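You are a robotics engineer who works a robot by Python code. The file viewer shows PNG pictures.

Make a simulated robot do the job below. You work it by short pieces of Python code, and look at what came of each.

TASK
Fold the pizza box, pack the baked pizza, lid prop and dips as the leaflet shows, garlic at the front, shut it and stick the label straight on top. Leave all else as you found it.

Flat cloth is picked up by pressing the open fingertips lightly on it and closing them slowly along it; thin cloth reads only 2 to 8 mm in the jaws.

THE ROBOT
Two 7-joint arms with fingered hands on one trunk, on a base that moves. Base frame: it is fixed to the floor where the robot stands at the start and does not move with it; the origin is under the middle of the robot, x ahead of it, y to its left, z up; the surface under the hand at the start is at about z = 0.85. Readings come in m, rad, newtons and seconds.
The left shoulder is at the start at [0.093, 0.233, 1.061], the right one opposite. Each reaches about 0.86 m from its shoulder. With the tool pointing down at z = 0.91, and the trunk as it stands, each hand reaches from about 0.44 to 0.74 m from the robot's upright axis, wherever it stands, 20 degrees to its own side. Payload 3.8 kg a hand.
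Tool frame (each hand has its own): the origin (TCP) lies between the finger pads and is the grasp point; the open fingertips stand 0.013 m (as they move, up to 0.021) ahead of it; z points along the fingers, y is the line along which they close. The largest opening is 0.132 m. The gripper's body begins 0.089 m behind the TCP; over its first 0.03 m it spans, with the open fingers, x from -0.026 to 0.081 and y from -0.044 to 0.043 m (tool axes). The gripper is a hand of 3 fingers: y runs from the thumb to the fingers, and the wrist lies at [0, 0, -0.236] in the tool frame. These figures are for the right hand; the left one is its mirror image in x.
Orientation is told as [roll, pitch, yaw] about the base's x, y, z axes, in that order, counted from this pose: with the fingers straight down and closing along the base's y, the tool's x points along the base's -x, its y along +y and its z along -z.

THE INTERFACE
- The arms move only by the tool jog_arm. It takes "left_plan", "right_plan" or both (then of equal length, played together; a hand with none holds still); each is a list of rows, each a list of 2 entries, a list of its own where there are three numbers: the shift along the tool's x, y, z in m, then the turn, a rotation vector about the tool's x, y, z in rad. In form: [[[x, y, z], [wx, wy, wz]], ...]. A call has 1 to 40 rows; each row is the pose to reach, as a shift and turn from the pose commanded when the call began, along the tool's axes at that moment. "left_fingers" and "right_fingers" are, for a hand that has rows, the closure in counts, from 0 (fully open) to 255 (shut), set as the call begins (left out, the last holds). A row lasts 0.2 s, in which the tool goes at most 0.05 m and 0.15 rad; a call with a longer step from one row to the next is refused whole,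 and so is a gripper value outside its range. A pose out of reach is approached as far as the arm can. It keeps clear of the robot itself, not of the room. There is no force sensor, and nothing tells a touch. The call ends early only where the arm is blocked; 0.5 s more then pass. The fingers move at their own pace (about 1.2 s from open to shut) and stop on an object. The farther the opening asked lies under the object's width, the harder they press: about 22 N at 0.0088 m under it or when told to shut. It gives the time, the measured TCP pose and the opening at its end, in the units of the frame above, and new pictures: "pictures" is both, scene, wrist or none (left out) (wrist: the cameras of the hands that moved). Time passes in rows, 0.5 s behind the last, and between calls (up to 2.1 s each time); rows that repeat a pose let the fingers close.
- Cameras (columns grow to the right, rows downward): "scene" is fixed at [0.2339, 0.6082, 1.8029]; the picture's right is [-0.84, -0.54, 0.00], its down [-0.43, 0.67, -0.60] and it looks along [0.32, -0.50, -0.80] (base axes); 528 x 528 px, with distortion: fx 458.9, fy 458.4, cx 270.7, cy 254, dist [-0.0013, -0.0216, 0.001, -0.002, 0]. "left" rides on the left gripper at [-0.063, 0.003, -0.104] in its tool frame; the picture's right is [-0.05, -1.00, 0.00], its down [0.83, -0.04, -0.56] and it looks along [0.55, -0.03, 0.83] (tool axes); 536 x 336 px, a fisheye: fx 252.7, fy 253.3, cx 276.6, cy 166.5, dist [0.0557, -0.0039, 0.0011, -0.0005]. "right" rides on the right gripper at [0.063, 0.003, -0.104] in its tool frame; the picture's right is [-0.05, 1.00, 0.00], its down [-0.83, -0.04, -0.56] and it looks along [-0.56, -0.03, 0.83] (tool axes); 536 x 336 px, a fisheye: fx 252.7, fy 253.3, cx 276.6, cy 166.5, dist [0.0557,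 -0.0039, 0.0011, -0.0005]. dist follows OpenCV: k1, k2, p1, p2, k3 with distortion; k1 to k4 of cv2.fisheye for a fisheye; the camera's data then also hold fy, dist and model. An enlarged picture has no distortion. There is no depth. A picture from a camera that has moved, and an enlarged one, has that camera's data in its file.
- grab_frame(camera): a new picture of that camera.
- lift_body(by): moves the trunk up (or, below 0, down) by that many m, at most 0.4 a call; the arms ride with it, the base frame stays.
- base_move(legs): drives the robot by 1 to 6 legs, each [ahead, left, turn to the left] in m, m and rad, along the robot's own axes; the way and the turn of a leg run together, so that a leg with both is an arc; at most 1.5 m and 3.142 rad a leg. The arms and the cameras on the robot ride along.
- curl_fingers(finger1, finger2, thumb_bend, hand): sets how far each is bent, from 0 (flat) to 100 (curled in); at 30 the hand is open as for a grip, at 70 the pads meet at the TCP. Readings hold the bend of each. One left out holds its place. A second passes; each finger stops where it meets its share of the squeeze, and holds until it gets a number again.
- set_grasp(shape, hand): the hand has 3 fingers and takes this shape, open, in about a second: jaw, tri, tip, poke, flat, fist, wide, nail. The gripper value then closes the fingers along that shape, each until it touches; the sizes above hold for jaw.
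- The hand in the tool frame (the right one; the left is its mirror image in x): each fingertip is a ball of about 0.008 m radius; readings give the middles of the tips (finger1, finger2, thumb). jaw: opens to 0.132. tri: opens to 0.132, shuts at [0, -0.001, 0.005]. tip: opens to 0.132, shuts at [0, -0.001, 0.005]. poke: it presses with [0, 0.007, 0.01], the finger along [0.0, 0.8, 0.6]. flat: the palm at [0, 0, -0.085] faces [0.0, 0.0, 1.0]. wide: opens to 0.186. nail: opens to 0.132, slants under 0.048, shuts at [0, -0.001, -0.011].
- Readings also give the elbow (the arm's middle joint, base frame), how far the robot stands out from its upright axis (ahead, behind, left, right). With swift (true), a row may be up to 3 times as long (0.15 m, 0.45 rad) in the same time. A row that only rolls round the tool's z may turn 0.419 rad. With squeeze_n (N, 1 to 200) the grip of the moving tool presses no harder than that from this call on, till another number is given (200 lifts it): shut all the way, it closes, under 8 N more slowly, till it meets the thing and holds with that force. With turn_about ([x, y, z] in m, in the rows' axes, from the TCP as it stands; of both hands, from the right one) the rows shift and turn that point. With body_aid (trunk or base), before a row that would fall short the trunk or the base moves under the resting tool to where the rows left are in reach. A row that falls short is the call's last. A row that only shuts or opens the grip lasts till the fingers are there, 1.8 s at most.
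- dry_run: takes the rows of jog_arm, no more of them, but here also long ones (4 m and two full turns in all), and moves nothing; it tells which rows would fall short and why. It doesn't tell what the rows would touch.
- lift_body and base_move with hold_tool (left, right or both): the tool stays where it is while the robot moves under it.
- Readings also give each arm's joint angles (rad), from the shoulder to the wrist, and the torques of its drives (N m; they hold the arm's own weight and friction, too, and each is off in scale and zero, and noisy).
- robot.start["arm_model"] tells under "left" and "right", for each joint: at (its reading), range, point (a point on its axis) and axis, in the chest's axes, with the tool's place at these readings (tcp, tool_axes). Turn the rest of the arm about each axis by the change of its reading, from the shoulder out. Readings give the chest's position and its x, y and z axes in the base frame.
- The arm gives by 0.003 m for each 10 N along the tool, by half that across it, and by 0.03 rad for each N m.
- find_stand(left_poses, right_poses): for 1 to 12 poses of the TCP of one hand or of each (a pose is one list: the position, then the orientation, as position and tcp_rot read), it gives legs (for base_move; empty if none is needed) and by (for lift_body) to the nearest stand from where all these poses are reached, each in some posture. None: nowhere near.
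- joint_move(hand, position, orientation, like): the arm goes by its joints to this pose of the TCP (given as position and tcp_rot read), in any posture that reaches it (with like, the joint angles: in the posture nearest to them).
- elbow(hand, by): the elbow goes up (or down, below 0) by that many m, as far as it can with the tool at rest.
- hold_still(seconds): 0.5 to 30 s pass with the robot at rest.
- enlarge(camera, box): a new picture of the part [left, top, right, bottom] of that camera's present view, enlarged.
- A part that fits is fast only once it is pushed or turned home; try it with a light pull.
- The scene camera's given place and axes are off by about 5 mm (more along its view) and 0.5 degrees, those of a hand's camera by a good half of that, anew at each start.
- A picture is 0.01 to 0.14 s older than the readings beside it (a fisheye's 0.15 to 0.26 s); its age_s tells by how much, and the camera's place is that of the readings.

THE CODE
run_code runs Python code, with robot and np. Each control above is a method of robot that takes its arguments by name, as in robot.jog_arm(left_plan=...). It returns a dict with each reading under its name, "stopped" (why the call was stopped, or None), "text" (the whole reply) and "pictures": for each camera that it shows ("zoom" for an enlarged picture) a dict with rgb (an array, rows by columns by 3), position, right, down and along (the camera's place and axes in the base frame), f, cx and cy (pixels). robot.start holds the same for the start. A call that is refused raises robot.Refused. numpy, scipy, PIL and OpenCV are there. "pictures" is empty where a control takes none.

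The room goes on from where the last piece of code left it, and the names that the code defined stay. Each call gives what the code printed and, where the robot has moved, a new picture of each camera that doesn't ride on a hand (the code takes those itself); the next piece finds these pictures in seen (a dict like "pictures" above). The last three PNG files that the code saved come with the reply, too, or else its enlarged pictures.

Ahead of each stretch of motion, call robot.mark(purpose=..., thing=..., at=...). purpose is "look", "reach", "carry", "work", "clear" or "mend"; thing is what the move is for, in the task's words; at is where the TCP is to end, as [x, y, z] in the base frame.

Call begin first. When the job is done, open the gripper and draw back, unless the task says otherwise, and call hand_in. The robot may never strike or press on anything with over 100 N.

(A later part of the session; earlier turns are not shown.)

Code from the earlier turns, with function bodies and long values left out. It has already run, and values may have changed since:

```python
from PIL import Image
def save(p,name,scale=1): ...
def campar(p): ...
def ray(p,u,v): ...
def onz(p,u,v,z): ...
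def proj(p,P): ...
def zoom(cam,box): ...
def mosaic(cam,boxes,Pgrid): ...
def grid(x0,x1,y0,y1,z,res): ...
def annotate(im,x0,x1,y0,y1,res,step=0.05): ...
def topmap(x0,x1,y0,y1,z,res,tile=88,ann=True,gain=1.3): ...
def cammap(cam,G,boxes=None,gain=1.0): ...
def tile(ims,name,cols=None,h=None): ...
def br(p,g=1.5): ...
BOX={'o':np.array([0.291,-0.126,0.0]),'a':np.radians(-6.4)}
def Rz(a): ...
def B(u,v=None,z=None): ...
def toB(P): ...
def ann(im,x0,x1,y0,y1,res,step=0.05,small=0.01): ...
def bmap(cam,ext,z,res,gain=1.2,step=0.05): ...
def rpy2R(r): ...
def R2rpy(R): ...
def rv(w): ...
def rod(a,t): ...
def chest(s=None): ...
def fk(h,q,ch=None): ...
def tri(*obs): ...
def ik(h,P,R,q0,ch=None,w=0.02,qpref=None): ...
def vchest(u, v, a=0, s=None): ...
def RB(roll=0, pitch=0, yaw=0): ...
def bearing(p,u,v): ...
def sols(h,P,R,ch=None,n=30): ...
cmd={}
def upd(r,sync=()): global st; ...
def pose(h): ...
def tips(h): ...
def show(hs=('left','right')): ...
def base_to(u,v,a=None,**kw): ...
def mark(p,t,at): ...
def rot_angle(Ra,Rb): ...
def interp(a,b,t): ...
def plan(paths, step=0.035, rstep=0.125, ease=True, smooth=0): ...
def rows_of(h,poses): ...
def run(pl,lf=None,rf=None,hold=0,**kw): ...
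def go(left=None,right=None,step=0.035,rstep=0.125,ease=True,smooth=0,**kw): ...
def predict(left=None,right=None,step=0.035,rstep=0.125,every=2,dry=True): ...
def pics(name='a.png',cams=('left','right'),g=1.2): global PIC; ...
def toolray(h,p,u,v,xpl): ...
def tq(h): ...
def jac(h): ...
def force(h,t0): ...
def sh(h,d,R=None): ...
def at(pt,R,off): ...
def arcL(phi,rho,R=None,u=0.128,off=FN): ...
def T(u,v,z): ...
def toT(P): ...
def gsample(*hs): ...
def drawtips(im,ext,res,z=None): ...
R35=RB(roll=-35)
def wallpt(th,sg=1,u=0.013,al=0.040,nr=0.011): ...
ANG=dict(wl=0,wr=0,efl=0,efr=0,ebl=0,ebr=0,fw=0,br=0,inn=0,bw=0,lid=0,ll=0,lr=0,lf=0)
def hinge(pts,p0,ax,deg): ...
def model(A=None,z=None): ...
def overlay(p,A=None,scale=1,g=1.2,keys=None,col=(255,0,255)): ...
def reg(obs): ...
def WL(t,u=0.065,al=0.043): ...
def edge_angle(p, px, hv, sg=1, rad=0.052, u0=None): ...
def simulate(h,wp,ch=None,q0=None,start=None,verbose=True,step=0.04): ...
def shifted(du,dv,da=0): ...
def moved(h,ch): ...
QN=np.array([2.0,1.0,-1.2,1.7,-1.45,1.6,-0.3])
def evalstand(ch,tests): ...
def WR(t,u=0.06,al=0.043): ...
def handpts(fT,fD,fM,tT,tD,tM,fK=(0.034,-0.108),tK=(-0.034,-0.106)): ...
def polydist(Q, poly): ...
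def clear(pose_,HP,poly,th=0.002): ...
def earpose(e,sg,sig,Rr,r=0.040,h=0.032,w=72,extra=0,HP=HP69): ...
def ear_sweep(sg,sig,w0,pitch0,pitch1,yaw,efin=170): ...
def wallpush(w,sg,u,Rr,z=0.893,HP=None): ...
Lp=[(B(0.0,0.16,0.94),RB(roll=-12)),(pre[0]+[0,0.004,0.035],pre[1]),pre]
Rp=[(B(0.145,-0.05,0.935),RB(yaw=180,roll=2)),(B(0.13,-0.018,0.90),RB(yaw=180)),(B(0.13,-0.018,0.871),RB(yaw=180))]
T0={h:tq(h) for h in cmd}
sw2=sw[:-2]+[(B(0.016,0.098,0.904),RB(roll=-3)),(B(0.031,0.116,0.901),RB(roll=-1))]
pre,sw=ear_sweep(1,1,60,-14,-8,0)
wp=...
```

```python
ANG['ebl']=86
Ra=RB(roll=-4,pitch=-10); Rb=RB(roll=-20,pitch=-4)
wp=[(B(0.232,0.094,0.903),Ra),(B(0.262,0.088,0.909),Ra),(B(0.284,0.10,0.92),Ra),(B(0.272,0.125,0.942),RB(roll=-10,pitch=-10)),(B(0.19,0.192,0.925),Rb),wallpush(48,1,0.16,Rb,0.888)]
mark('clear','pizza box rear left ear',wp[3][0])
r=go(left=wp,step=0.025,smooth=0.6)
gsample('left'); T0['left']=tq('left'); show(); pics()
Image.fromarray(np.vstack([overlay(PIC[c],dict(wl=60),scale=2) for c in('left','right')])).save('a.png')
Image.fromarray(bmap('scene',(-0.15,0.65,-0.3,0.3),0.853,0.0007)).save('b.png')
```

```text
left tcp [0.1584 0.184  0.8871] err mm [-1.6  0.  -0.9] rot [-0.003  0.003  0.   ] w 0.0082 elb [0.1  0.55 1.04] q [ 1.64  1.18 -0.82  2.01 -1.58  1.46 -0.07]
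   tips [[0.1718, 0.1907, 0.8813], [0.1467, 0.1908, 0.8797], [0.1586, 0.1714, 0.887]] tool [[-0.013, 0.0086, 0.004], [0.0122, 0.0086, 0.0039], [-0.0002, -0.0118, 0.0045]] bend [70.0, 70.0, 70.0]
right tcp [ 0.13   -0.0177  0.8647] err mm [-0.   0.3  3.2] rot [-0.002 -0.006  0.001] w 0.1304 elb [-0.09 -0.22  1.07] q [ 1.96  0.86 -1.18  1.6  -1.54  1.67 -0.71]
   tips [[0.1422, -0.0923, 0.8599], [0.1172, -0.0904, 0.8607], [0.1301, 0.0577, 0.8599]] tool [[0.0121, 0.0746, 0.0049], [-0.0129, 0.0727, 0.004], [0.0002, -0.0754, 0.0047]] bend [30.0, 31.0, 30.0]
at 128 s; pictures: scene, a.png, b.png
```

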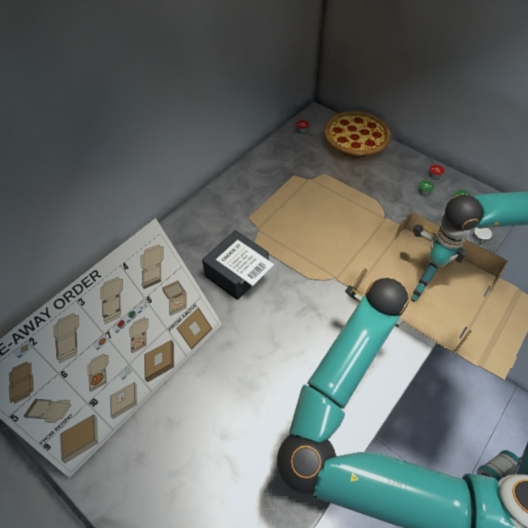

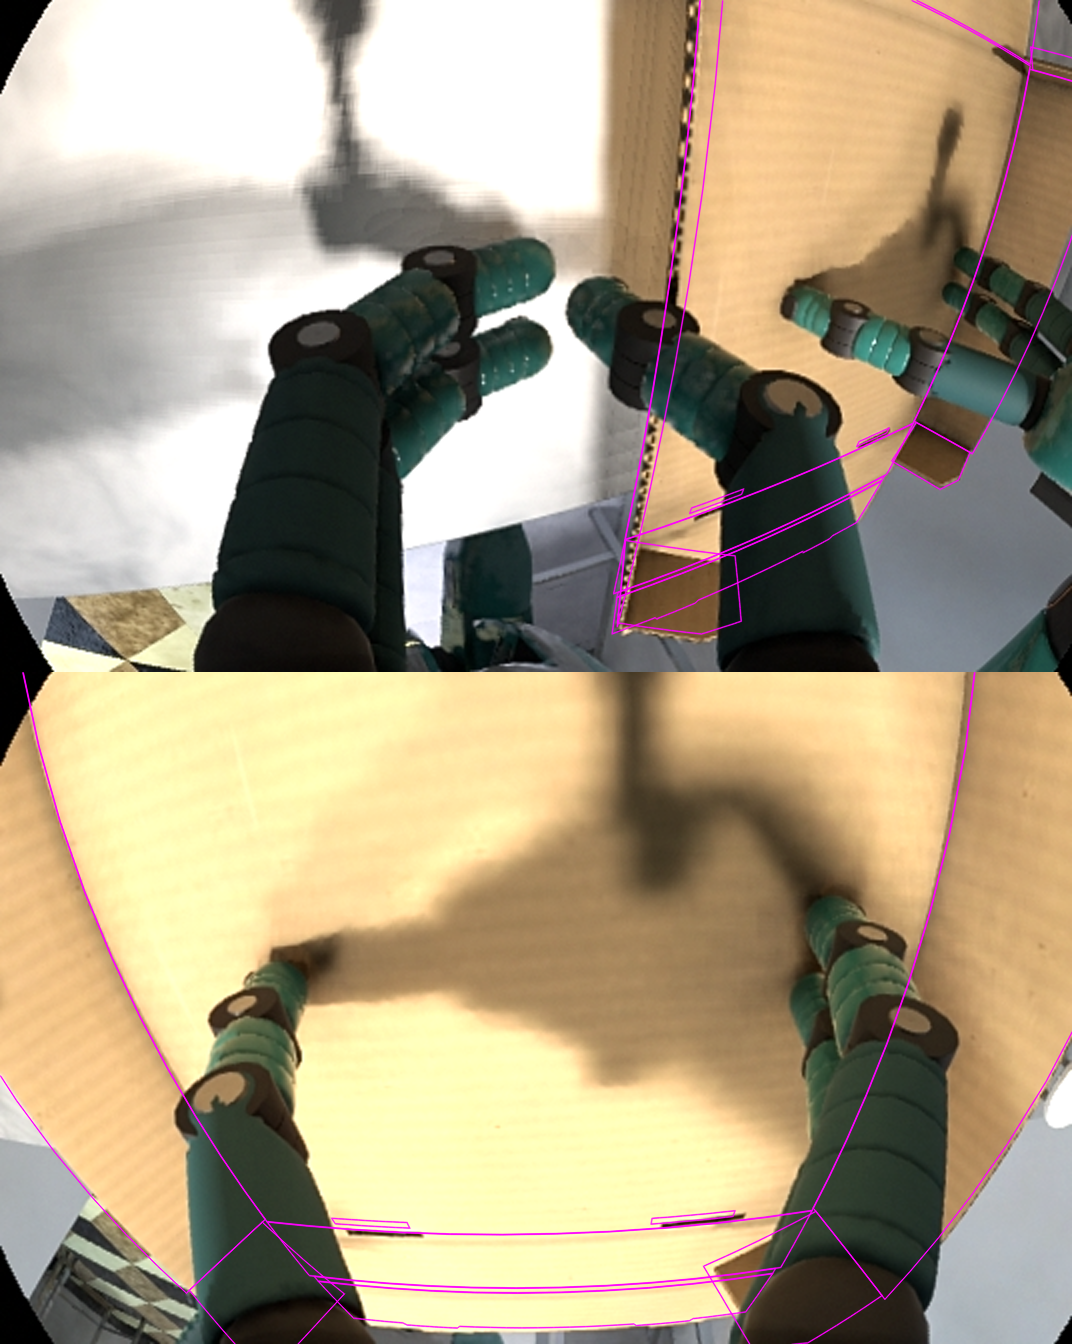

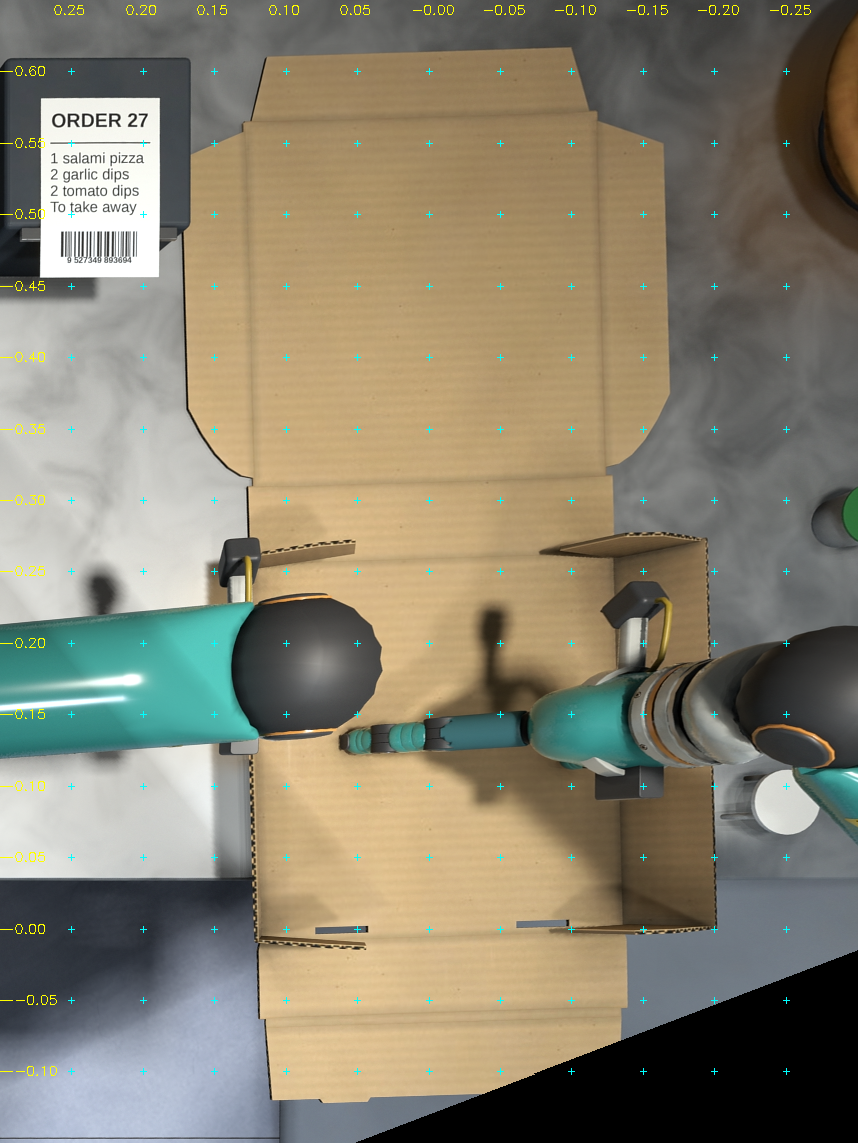

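```python
BOX['o']=B(-0.0055,-0.0055,0); BOX['a']+=0.031
def flap_pt(phi,beta,al=0.040,nr=0.0098):
    # ball centre (u,z) on the outer face of the inner flap
    def dirn(a): a=np.radians(a); return np.array([-np.cos(a),np.sin(a)])
    def nrm(a): a=np.radians(a); return np.array([-np.sin(a),-np.cos(a)])
    return np.array([0,0.8515])+0.054*dirn(phi)+0.006*dirn(phi+beta)+al*dirn(phi+2*beta)+nr*nrm(phi+2*beta)
def RBX(yaw=0,roll=0,pitch=0): return RB(yaw=yaw,roll=roll,pitch=pitch)
def left_front(phi,beta,fv,fz,pitch,yaw,TH,FI,al=0.040,dz=0,du=0):
    u,z=flap_pt(phi,beta,al); z+=dz; u+=du; d=np.array(FI)-np.array(TH)
    from scipy.optimize import brentq
    f=lambda ro:(RB(yaw=yaw,roll=ro,pitch=pitch)@d)[2]-(fz-z)
    ro=brentq(f,-70,50); Rr=RB(yaw=yaw,roll=ro,pitch=pitch); dd=Rz(-BOX['a'])@Rr@d
    return at((u,fv-dd[1],z),Rr,TH),ro,np.array([u,fv-dd[1],z]),np.array([u,fv-dd[1],z])+dd
SEQ=[(0,0,0.158,0.838,-45,0),(25,0,0.158,0.872,-42,-3),(50,3,0.158,0.895,-34,-6),(72,7,0.158,0.905,-24,-10),(88,12,0.158,0.90,-14,-14),(90,24,0.156,0.893,-7,-15),(90,35,0.140,0.890,-2,-15),(90,45,0.136,0.889,2,-15),(90,60,0.136,0.887,6,-15),(90,75,0.136,0.885,9,-15),(90,90,0.136,0.885,10,-15)]
TH60=[0,-0.059,0.008]; FI60=[0,0.059,0.008]
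wpL=[]
for s in SEQ:
    p,ro,th_,fi_=left_front(*s,TH60,FI60,al=0.040 if s[1]<70 else 0.036); wpL.append(p); print(s[:2],round(ro),th_.round(3),fi_.round(3),'wrist',toB(p[0]-0.236*p[1][:,2]).round(3))
RRh=RB(yaw=180,roll=-17); Rhold=at((0.175,-0.043,0.861),RRh,[0,-0.051,0.005]); print(toB(Rhold[0]),toB(Rhold[0]-0.236*RRh[:,2]))
for stand in((-0.50,0.13,-0.1),(-0.48,0.08,-0.05),(-0.50,0.05,0)):
    ch=vchest(*stand); print(stand)
    simulate('left',wpL,ch,q0=QN,start=wpL[0],verbose=stand[0]==-0.48); simulate('right',[Rhold],ch,q0=QN,start=Rhold)
```

```text
(0, 0) -3 [-0.1    0.04   0.842] [-0.096  0.158  0.838] wrist [-0.271  0.11   1.012]
(25, 0) -11 [-0.095  0.042  0.885] [-0.075  0.158  0.872] wrist [-0.245  0.148  1.056]
(50, 3) -23 [-0.069  0.05   0.925] [-0.033  0.158  0.895] wrist [-0.177  0.197  1.097]
(72, 7) -29 [-0.03   0.056  0.948] [0.011 0.158 0.905] wrist [-0.097  0.225  1.122]
(88, 12) -32 [0.005 0.061 0.952] [0.047 0.158 0.9  ] wrist [-0.024  0.239  1.127]
(90, 24) -30 [0.026 0.057 0.945] [0.063 0.156 0.893] wrist [0.018 0.227 1.13 ]
(90, 35) -23 [0.038 0.035 0.933] [0.07 0.14 0.89] wrist [0.046 0.183 1.136]
(90, 45) -15 [0.044 0.026 0.92 ] [0.074 0.136 0.889] wrist [0.067 0.144 1.14 ]
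(90, 60) -3 [0.045 0.022 0.897] [0.074 0.136 0.887] wrist [0.085 0.094 1.134]
(90, 75) 5 [0.032 0.022 0.881] [0.064 0.136 0.885] wrist [0.086 0.06  1.123]
(90, 90) 11 [0.016 0.024 0.87 ] [0.05  0.136 0.885] wrist [0.074 0.035 1.113]
[ 0.175      -0.09030968  0.88069248] [ 0.175      -0.02130996  1.1063804 ]
(-0.5, 0.13, -0.1)
left min vT 0.037 err 0.0 margin 0.0 elb zmin 1.05
   0 [ 2.17  0.42 -1.46  0.41 -1.68  1.71 -1.24] elbT [-0.29 -0.1   1.09] wrT [-0.   -0.02  1.11] e 0.0 0.0
right min vT -0.101 err 0.0001 margin 0.3 elb zmin 1.09
(-0.48, 0.08, -0.05)
   0 [ 2.97  0.26 -2.19  2.51 -2.1   1.1   1.4 ] elbT [-0.38  0.16  1.29] wrT [-0.45  0.09  1.01] e 0.006 0.032
   1 [ 2.97  0.6  -2.18  2.51 -2.1   0.97  1.02] elbT [-0.36  0.27  1.32] wrT [-0.41  0.11  1.07] e 0.018 0.09
   2 [ 2.97  1.04 -2.32  2.51 -2.21  0.64  0.62] elbT [-0.38  0.41  1.3 ] wrT [-0.35  0.19  1.1 ] e 0.005 0.027
   3 [ 2.94  1.18 -2.37  2.31 -1.66  0.4  -0.12] elbT [-0.38  0.45  1.28] wrT [-0.28  0.22  1.12] e 0.0 0.0
   4 [ 2.64  1.27 -2.06  2.06 -1.11  0.59 -0.78] elbT [-0.36  0.48  1.23] wrT [-0.21  0.24  1.13] e 0.0 0.0
   5 [ 2.55  1.19 -1.98  1.88 -0.93  0.74 -0.91] elbT [-0.33  0.46  1.21] wrT [-0.17  0.23  1.13] e 0.0 0.0
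   6 [ 2.54  1.03 -1.97  1.71 -0.86  0.89 -0.9 ] elbT [-0.31  0.42  1.22] wrT [-0.14  0.18  1.14] e 0.0 0.0
   7 [ 2.55  0.89 -1.98  1.55 -0.82  1.05 -0.89] elbT [-0.29  0.37  1.22] wrT [-0.12  0.15  1.14] e 0.0 0.0
   8 [ 2.54  0.71 -2.01  1.37 -0.8   1.25 -0.89] elbT [-0.28  0.32  1.21] wrT [-0.1   0.1   1.13] e 0.0 0.0
   9 [ 2.54  0.61 -2.03  1.28 -0.79  1.38 -0.88] elbT [-0.28  0.28  1.21] wrT [-0.09  0.06  1.12] e 0.0 0.0
   10 [ 2.55  0.54 -2.06  1.27 -0.8   1.44 -0.84] elbT [-0.28  0.26  1.21] wrT [-0.11  0.04  1.11] e 0.0 0.0
left min vT 0.037 err 0.018 margin 0.0 elb zmin 1.21
   0 [ 2.15  0.56 -1.44  0.77 -1.65  1.76 -0.96] elbT [-0.26 -0.17  1.1 ] wrT [-0.   -0.02  1.11] e 0.0 0.0
right min vT -0.175 err 0.0 margin 0.25 elb zmin 1.1
(-0.5, 0.05, 0)
left min vT 0.037 err 0.0159 margin 0.0 elb zmin 1.2
   0 [ 2.16  0.48 -1.45  0.58 -1.66  1.76 -1.03] elbT [-0.27 -0.16  1.09] wrT [-0.   -0.02  1.11] e 0.0 0.0
right min vT -0.159 err 0.0 margin 0.25 elb zmin 1.09
at 128 s; pictures: none, as the robot has not moved
```

```python
ANG['wl']=60
mark('reach','pizza box right side wall',Rhold[0])
r=go(right=[sh('right',[0,0.005,0.03]),(B(0.15,-0.07,0.94),RB(yaw=180,roll=-8))],rf=90,step=0.025)
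r=base_to(-0.45,0.13,-0.08,hold_tool='both')
gsample('left','right')
show(); pics()
Image.fromarray(np.vstack([overlay(PIC[c],scale=2) for c in('left','right')])).save('a.png')
```

```text
base [-0.456  0.13   0.   ] -0.086
left tcp [0.1704 0.1795 0.887 ] err mm [0. 0. 0.] rot [0. 0. 0.] w 0.0081 elb [-0.04  0.47  1.03] q [ 1.78  0.92 -0.88  1.4  -1.54  1.53 -0.68]
   tips [[0.1841, 0.1857, 0.8812], [0.1589, 0.1867, 0.8796], [0.17, 0.1676, 0.8871]] tool [[-0.013, 0.0086, 0.004], [0.0122, 0.0086, 0.0039], [-0.0001, -0.0112, 0.004]] bend [70.0, 70.0, 68.0]
right tcp [ 0.1474 -0.0742  0.9396] err mm [0. 0. 0.] rot [0. 0. 0.] w 0.0822 elb [-0.09 -0.22  1.12] q [ 2.17  0.85 -1.31  1.2  -1.51  1.8  -0.83]
   tips [[0.1588, -0.1243, 0.9407], [0.135, -0.1242, 0.9409], [0.1475, -0.0237, 0.9283]] tool [[0.0116, 0.0497, 0.0057], [-0.0122, 0.0497, 0.0056], [0.0, -0.0516, 0.0043]] bend [44.0, 44.0, 45.0]
at 134 s; pictures: scene, a.png
```

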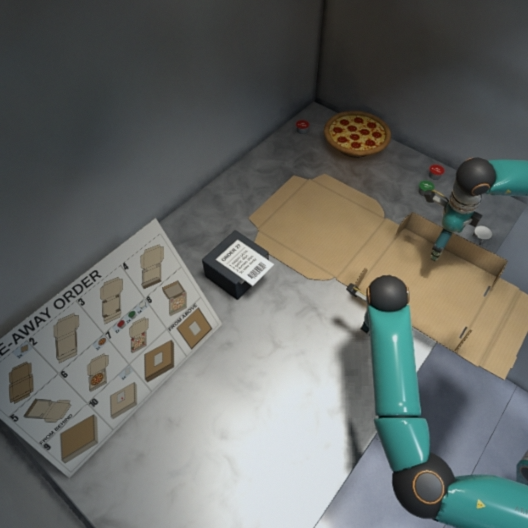

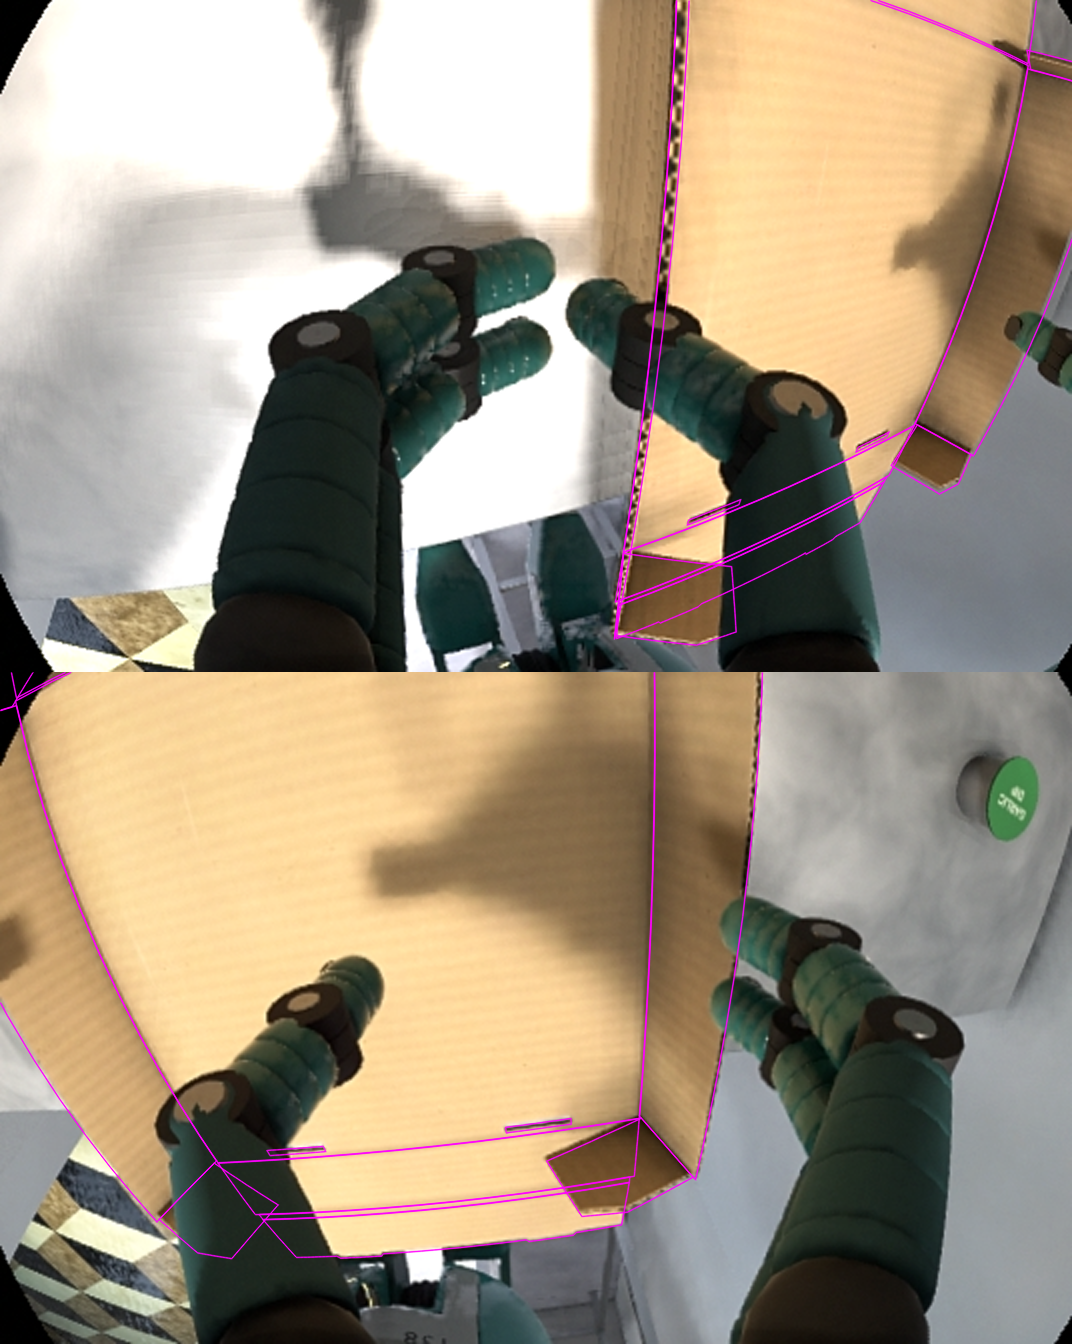

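```python
RRh=RB(yaw=180,roll=-18); FR=[0,0.0497,0.0057]; Rb=RB(roll=-20,pitch=-4)
def rh(fv,fz,u=0.172): return at((u,fv,fz),RRh,FR)
Rp=[rh(-0.162,0.925),rh(-0.160,0.898),rh(-0.151,0.896),rh(-0.134,0.896)]
Lp=[cmd['left'],interp(cmd['left'],wallpush(56,1,0.17,Rb,0.89),0.5),wallpush(60,1,0.17,Rb,0.89),wallpush(92,1,0.17,Rb,0.893)]
simulate('right',Rp,verbose=False)
mark('work','pizza box side walls',Rp[-1][0])
r=go(left=Lp,right=Rp,step=[0.022,0.016,0.009,0.008])
T0['right']=tq('right')
r=go(right=[rh(-0.134,0.8845)],step=0.005,ease=False)
show(); print(force('right',T0['right'])); pics()
Image.fromarray(np.vstack([overlay(PIC[c],dict(wl=90,wr=90),scale=2) for c in('left','right')])).save('a.png')
```

```text
right min vT -0.215 err 0.0 margin 0.19 elb zmin 1.1
left tcp [0.1685 0.1506 0.8937] err mm [-1.5  0.1  0.7] rot [ 0.003  0.003 -0.   ] w 0.0083 elb [-0.03  0.45  1.04] q [ 1.82  0.86 -0.9   1.38 -1.57  1.53 -0.6 ]
   tips [[0.182, 0.1573, 0.8879], [0.1568, 0.1573, 0.8863], [0.1685, 0.1376, 0.8934]] tool [[-0.013, 0.0086, 0.004], [0.0122, 0.0086, 0.0039], [0.0001, -0.0121, 0.0047]] bend [70.0, 70.0, 68.0]
right tcp [ 0.1714 -0.0849  0.8816] err mm [-0.6  0.1  7. ] rot [ 0.015 -0.002 -0.004] w 0.086 elb [-0.07 -0.19  1.1 ] q [ 2.12  0.72 -1.42  1.07 -1.65  1.77 -0.87]
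   tips [[0.1832, -0.1357, 0.8909], [0.1591, -0.1356, 0.8907], [0.1717, -0.0381, 0.8638]] tool [[0.012, 0.0513, 0.0061], [-0.0121, 0.0512, 0.0062], [0.0001, -0.0499, 0.0032]] bend [44.0, 44.0, 44.0]
[-2.5  0.3 11.1]
at 137 s; pictures: scene, a.png
```

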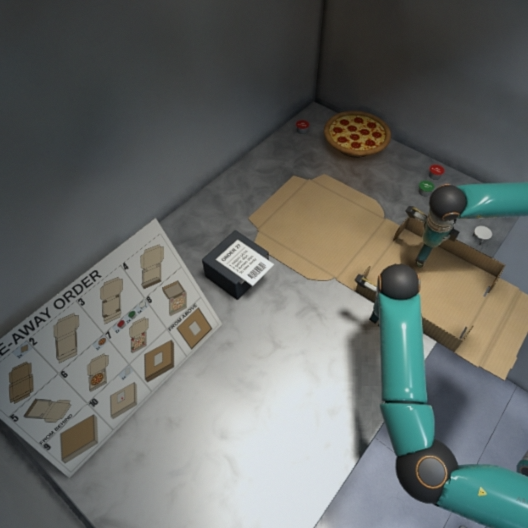

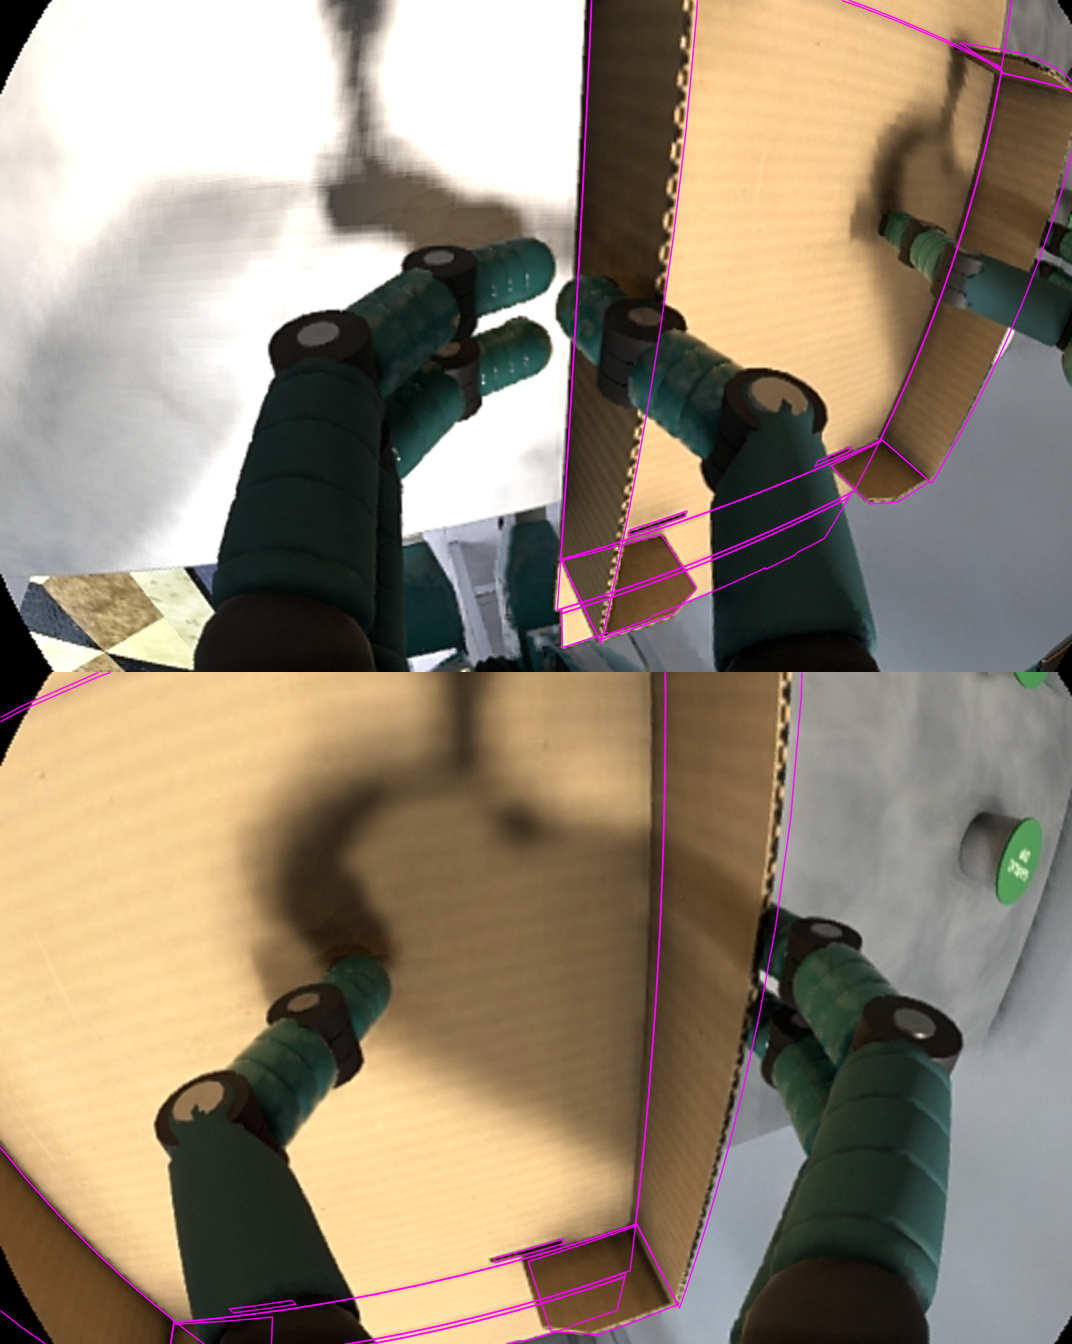

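```python
BOX['o']=B(0,0.002,0); ANG['wr']=91; ANG['wl']=72
F1=[-0.012,0.035,-0.0065]
def hookL(phi,beta,v=0.110,al=0.035,dz=0,ro=-35): u,z=flap_pt(phi,beta,al); return at((u,v,z+dz),RB(roll=ro),F1)
wp=[(B(0.16,0.185,0.905),Rb),at((0.05,0.215,0.90),RB(roll=-30),F1),at((-0.08,0.175,0.875),R35,F1),hookL(0,0,0.150,dz=-0.002),hookL(0,0,0.135,dz=-0.005)]
arc=[hookL(0,0,dz=-0.004)]+[hookL(p,b) for p,b in((0,0),(15,0),(30,0),(45,1),(60,3),(75,6),(86,10),(90,16))]
simulate('left',wp+arc)
mark('reach','pizza box front wall',wp[-1][0])
r=go(left=wp[:1],step=0.02)
r=go(left=wp[1:],lf=150,step=[0.035,0.035,0.02,0.012],smooth=0.6)
gsample('left'); T0['left']=tq('left')
show(); pics()
Image.fromarray(np.vstack([overlay(PIC[c],scale=2) for c in('left','right')])).save('a.png')
```

```text
0 [ 1.78  0.97 -0.86  1.47 -1.53  1.55 -0.61] elbT [-0.24  0.48  1.04] wrT [-0.04  0.27  1.13] e 0.0 0.0
   1 [ 1.57  1.18 -0.71  1.97 -1.37  1.39 -0.35] elbT [-0.28  0.55  1.02] wrT [-0.15  0.3   1.12] e 0.0 0.0
   2 [ 1.46  1.2  -0.69  2.44 -1.52  1.21  0.04] elbT [-0.3   0.57  1.01] wrT [-0.28  0.28  1.08] e 0.0 0.0
   3 [ 1.44  1.09 -0.8   2.47 -1.73  1.22  0.16] elbT [-0.28  0.54  0.98] wrT [-0.29  0.25  1.05] e 0.0 0.0
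   4 [ 1.46  1.03 -0.83  2.45 -1.77  1.23  0.2 ] elbT [-0.27  0.53  0.97] wrT [-0.29  0.24  1.05] e 0.0 0.0
   5 [ 1.51  0.94 -0.87  2.41 -1.81  1.26  0.25] elbT [-0.26  0.5   0.97] wrT [-0.29  0.21  1.05] e 0.0 0.0
   6 [ 1.52  0.94 -0.86  2.41 -1.8   1.27  0.25] elbT [-0.26  0.5   0.97] wrT [-0.29  0.21  1.05] e 0.0 0.0
   7 [ 1.58  0.94 -0.82  2.41 -1.73  1.29  0.27] elbT [-0.25  0.49  0.98] wrT [-0.29  0.21  1.07] e 0.0 0.0
   8 [ 1.63  0.95 -0.78  2.38 -1.65  1.32  0.26] elbT [-0.25  0.49  1.  ] wrT [-0.28  0.21  1.1 ] e 0.0 0.0
   9 [ 1.67  0.96 -0.75  2.32 -1.58  1.34  0.22] elbT [-0.24  0.49  1.01] wrT [-0.27  0.21  1.12] e 0.0 0.0
   10 [ 1.7   0.96 -0.72  2.24 -1.52  1.36  0.15] elbT [-0.24  0.49  1.02] wrT [-0.25  0.21  1.14] e 0.0 0.0
   11 [ 1.72  0.96 -0.71  2.14 -1.48  1.38  0.07] elbT [-0.24  0.49  1.03] wrT [-0.22  0.21  1.15] e 0.0 0.0
   12 [ 1.73  0.95 -0.71  2.05 -1.47  1.39 -0.01] elbT [-0.24  0.48  1.03] wrT [-0.2   0.22  1.16] e 0.0 0.0
   13 [ 1.73  0.94 -0.72  2.   -1.47  1.4  -0.05] elbT [-0.24  0.48  1.03] wrT [-0.19  0.22  1.15] e 0.0 0.0
left min vT 0.213 err 0.0 margin 0.04 elb zmin 0.97
left tcp [-0.1052  0.1002  0.8524] err mm [ 1.8 -2.4  0.9] rot [ 0.003 -0.    -0.003] w 0.0541 elb [-0.08  0.52  0.97] q [ 1.47  1.02 -0.84  2.44 -1.77  1.23  0.19]
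   tips [[-0.0931, 0.1328, 0.8371], [-0.1167, 0.133, 0.8382], [-0.1052, 0.0756, 0.8795]] tool [[-0.0119, 0.0355, -0.0061], [0.0117, 0.035, -0.007], [0.0, -0.0357, -0.0082]] bend [56.0, 56.0, 42.0]
right tcp [ 0.1727 -0.088   0.882 ] err mm [ 0.7 -1.1  7.4] rot [ 0.017 -0.005 -0.002] w 0.0876 elb [-0.07 -0.19  1.1 ] q [ 2.12  0.72 -1.41  1.06 -1.65  1.77 -0.87]
   tips [[0.1847, -0.1389, 0.8913], [0.1601, -0.1392, 0.8914], [0.1721, -0.0403, 0.8625]] tool [[0.0122, 0.0513, 0.006], [-0.0124, 0.0517, 0.0059], [-0.0007, -0.0514, 0.0047]] bend [44.0, 44.0, 43.0]
at 142 s; pictures: scene, a.png
```

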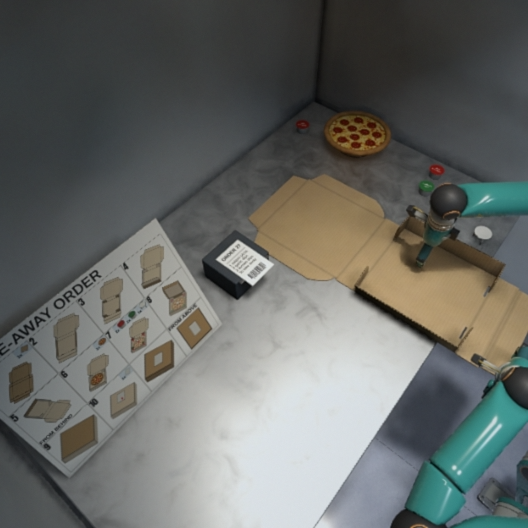

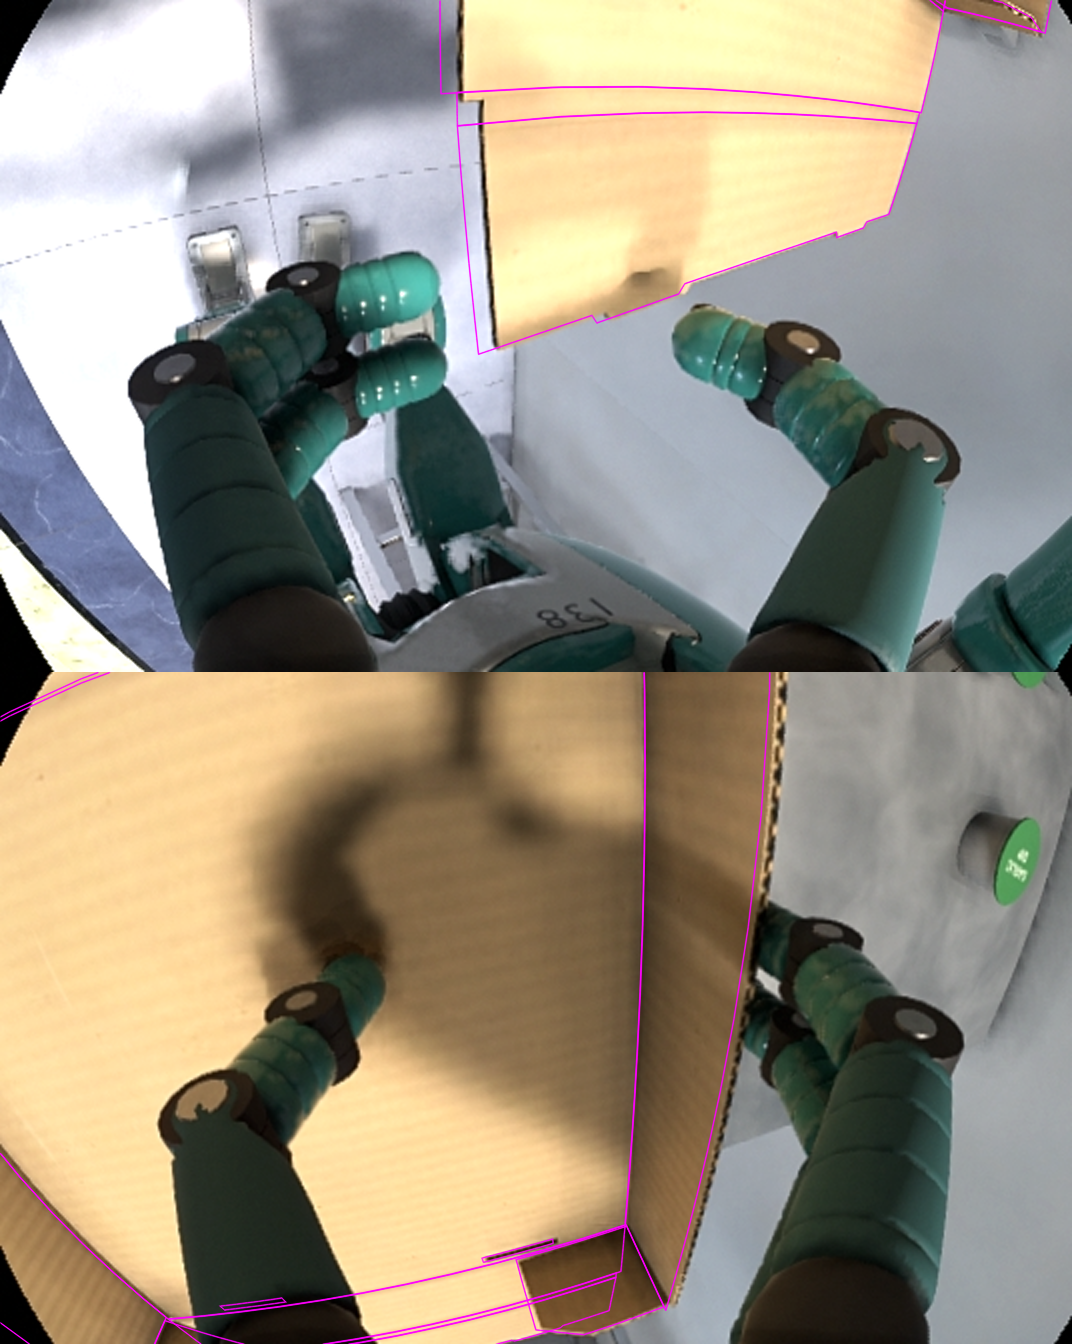

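```python
arc=[hookL(0,0,0.105,dz=-0.005)]+[hookL(p,b,0.105) for p,b in((0,0),(15,0),(30,0),(45,1),(60,3),(75,6),(86,10))]
mark('work','pizza box front wall',arc[-1][0])
r=go(left=arc,step=0.014)
show(); print(force('left',T0['left'])); pics()
Image.fromarray(np.vstack([overlay(PIC[c],dict(fw=86,br=10,inn=10),scale=2) for c in('left','right')])).save('a.png')
Image.fromarray(overlay(zoom('scene',[368,230,528,390]),dict(fw=86,br=10,inn=10),scale=2)).save('b.png')
```

```text
left tcp [-0.0145  0.0709  0.9642] err mm [ 0.4 -1.7  1.8] rot [ 0.001 -0.    -0.   ] w 0.0539 elb [-0.04  0.48  1.03] q [ 1.74  0.92 -0.71  2.04 -1.48  1.4  -0.  ]
   tips [[-0.0023, 0.1036, 0.9506], [-0.0262, 0.1036, 0.9499], [-0.0153, 0.0445, 0.9919]] tool [[-0.0122, 0.0346, -0.0076], [0.0117, 0.035, -0.007], [0.0007, -0.0375, -0.0076]] bend [57.0, 56.0, 42.0]
right tcp [ 0.1721 -0.0866  0.8825] err mm [0.1 0.4 7.9] rot [ 0.016 -0.007 -0.007] w 0.0865 elb [-0.07 -0.19  1.1 ] q [ 2.12  0.72 -1.41  1.06 -1.65  1.76 -0.87]
   tips [[0.1839, -0.1375, 0.8919], [0.1595, -0.1366, 0.8927], [0.1719, -0.0388, 0.8629]] tool [[0.0122, 0.0513, 0.006], [-0.0122, 0.0509, 0.0049], [-0.0007, -0.0514, 0.0047]] bend [44.0, 44.0, 44.0]
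[-1.5 -1.  -4. ]
at 145 s; pictures: scene, a.png, b.png
```

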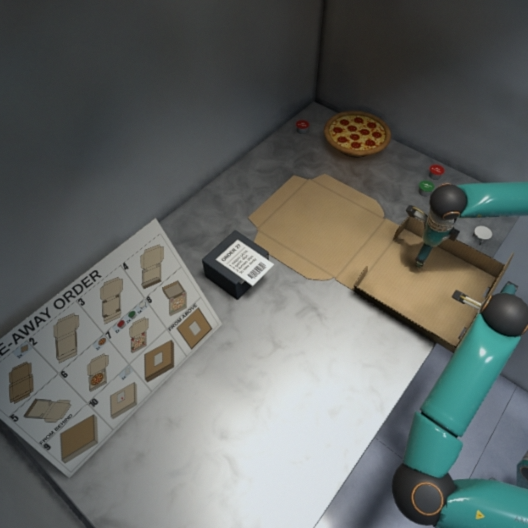

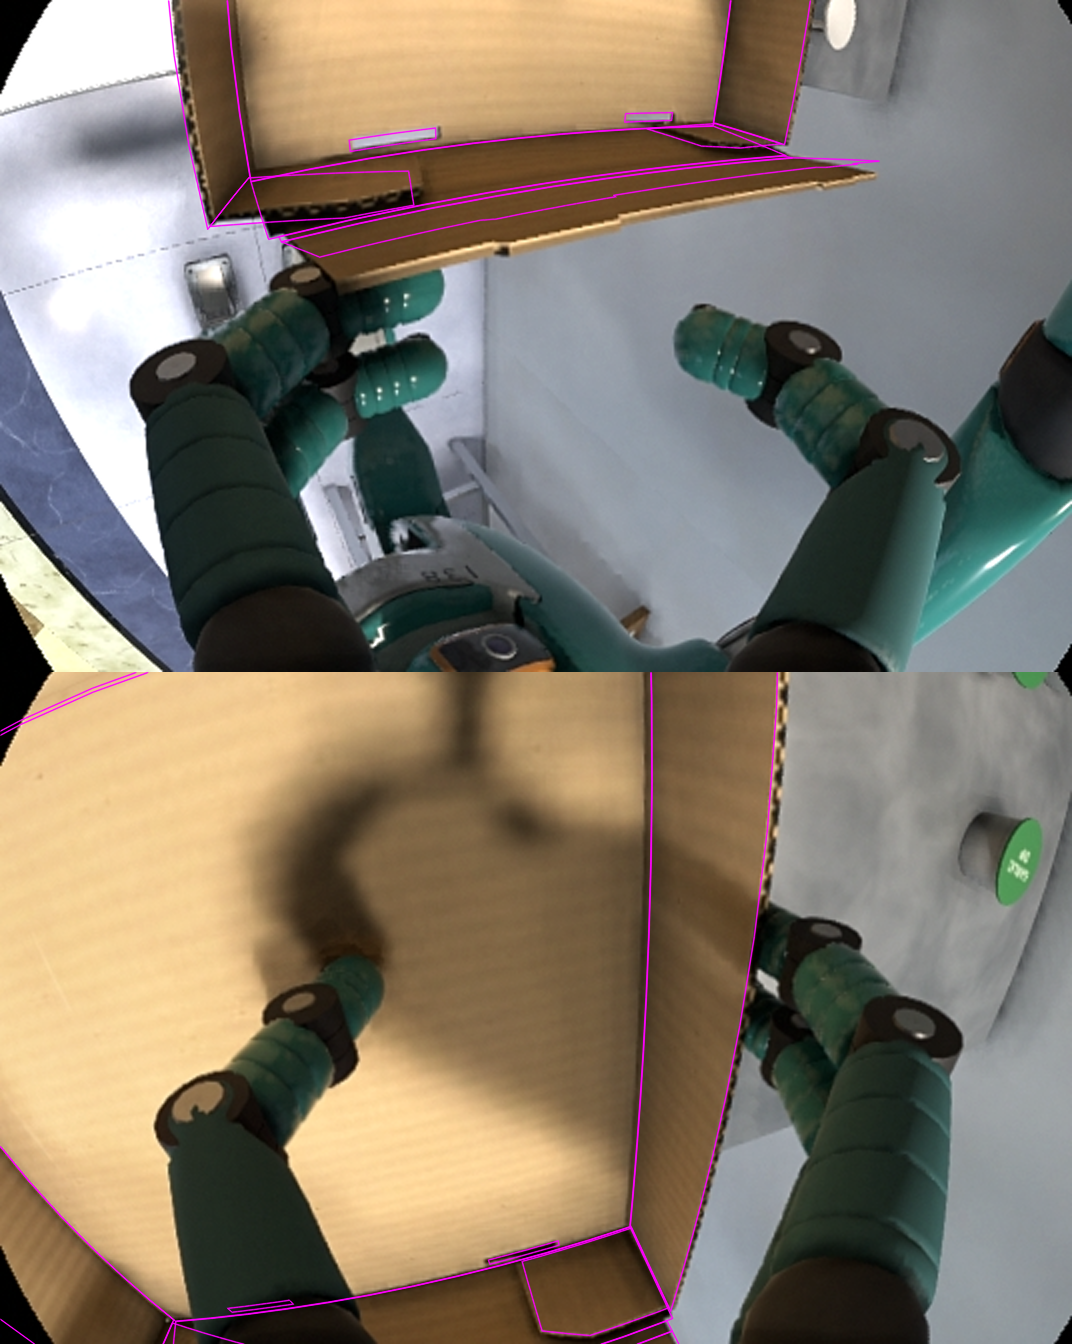

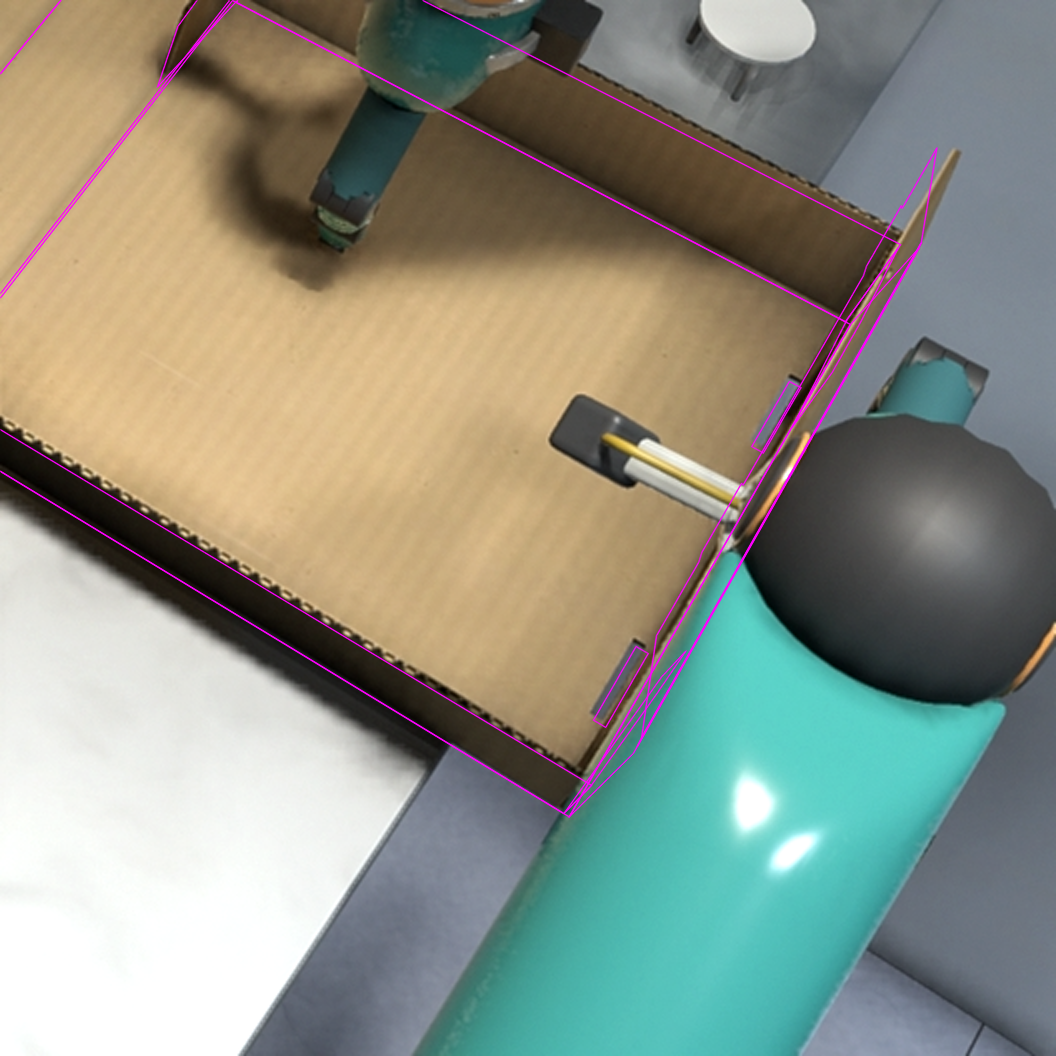

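```python
w1=hookL(86,10,0.106,al=0.040,ro=-3)
u,z=flap_pt(85,8,0.040)
w2=at((u,0.044,z),RB(roll=-6),TH60)
simulate('left',[w1,w2])
r=go(left=[w1],step=0.02,rstep=0.12)
r=go(left=[w2],lf=60,step=0.006,ease=False,hold=2)
show(('left',)); pics()
Image.fromarray(np.vstack([overlay(PIC[c],dict(fw=85,br=8,inn=8),scale=2) for c in('left',)])).save('a.png')
```

```text
0 [ 2.06  0.67 -0.99  1.75 -1.45  1.82  0.08] elbT [-0.21  0.37  1.09] wrT [-0.2   0.09  1.18] e 0.0 0.0
   1 [ 2.01  0.79 -0.94  1.84 -1.42  1.8   0.04] elbT [-0.21  0.41  1.09] wrT [-0.19  0.13  1.19] e 0.0 0.0
left min vT 0.085 err 0.0 margin 0.19 elb zmin 1.05
left tcp [-0.0074  0.1027  0.9532] err mm [-1.  -0.8 -1. ] rot [ 0.    -0.004  0.001] w 0.1023 elb [-0.03  0.41  1.1 ] q [ 2.07  0.82 -1.02  1.84 -1.38  1.73  0.03]
   tips [[0.0045, 0.159, 0.941], [-0.0195, 0.1596, 0.9418], [-0.0076, 0.0423, 0.9536]] tool [[-0.0119, 0.0572, 0.0063], [0.0121, 0.0578, 0.0054], [0.0002, -0.0601, 0.0059]] bend [39.0, 39.0, 39.0]
at 149 s; pictures: scene, a.png
```

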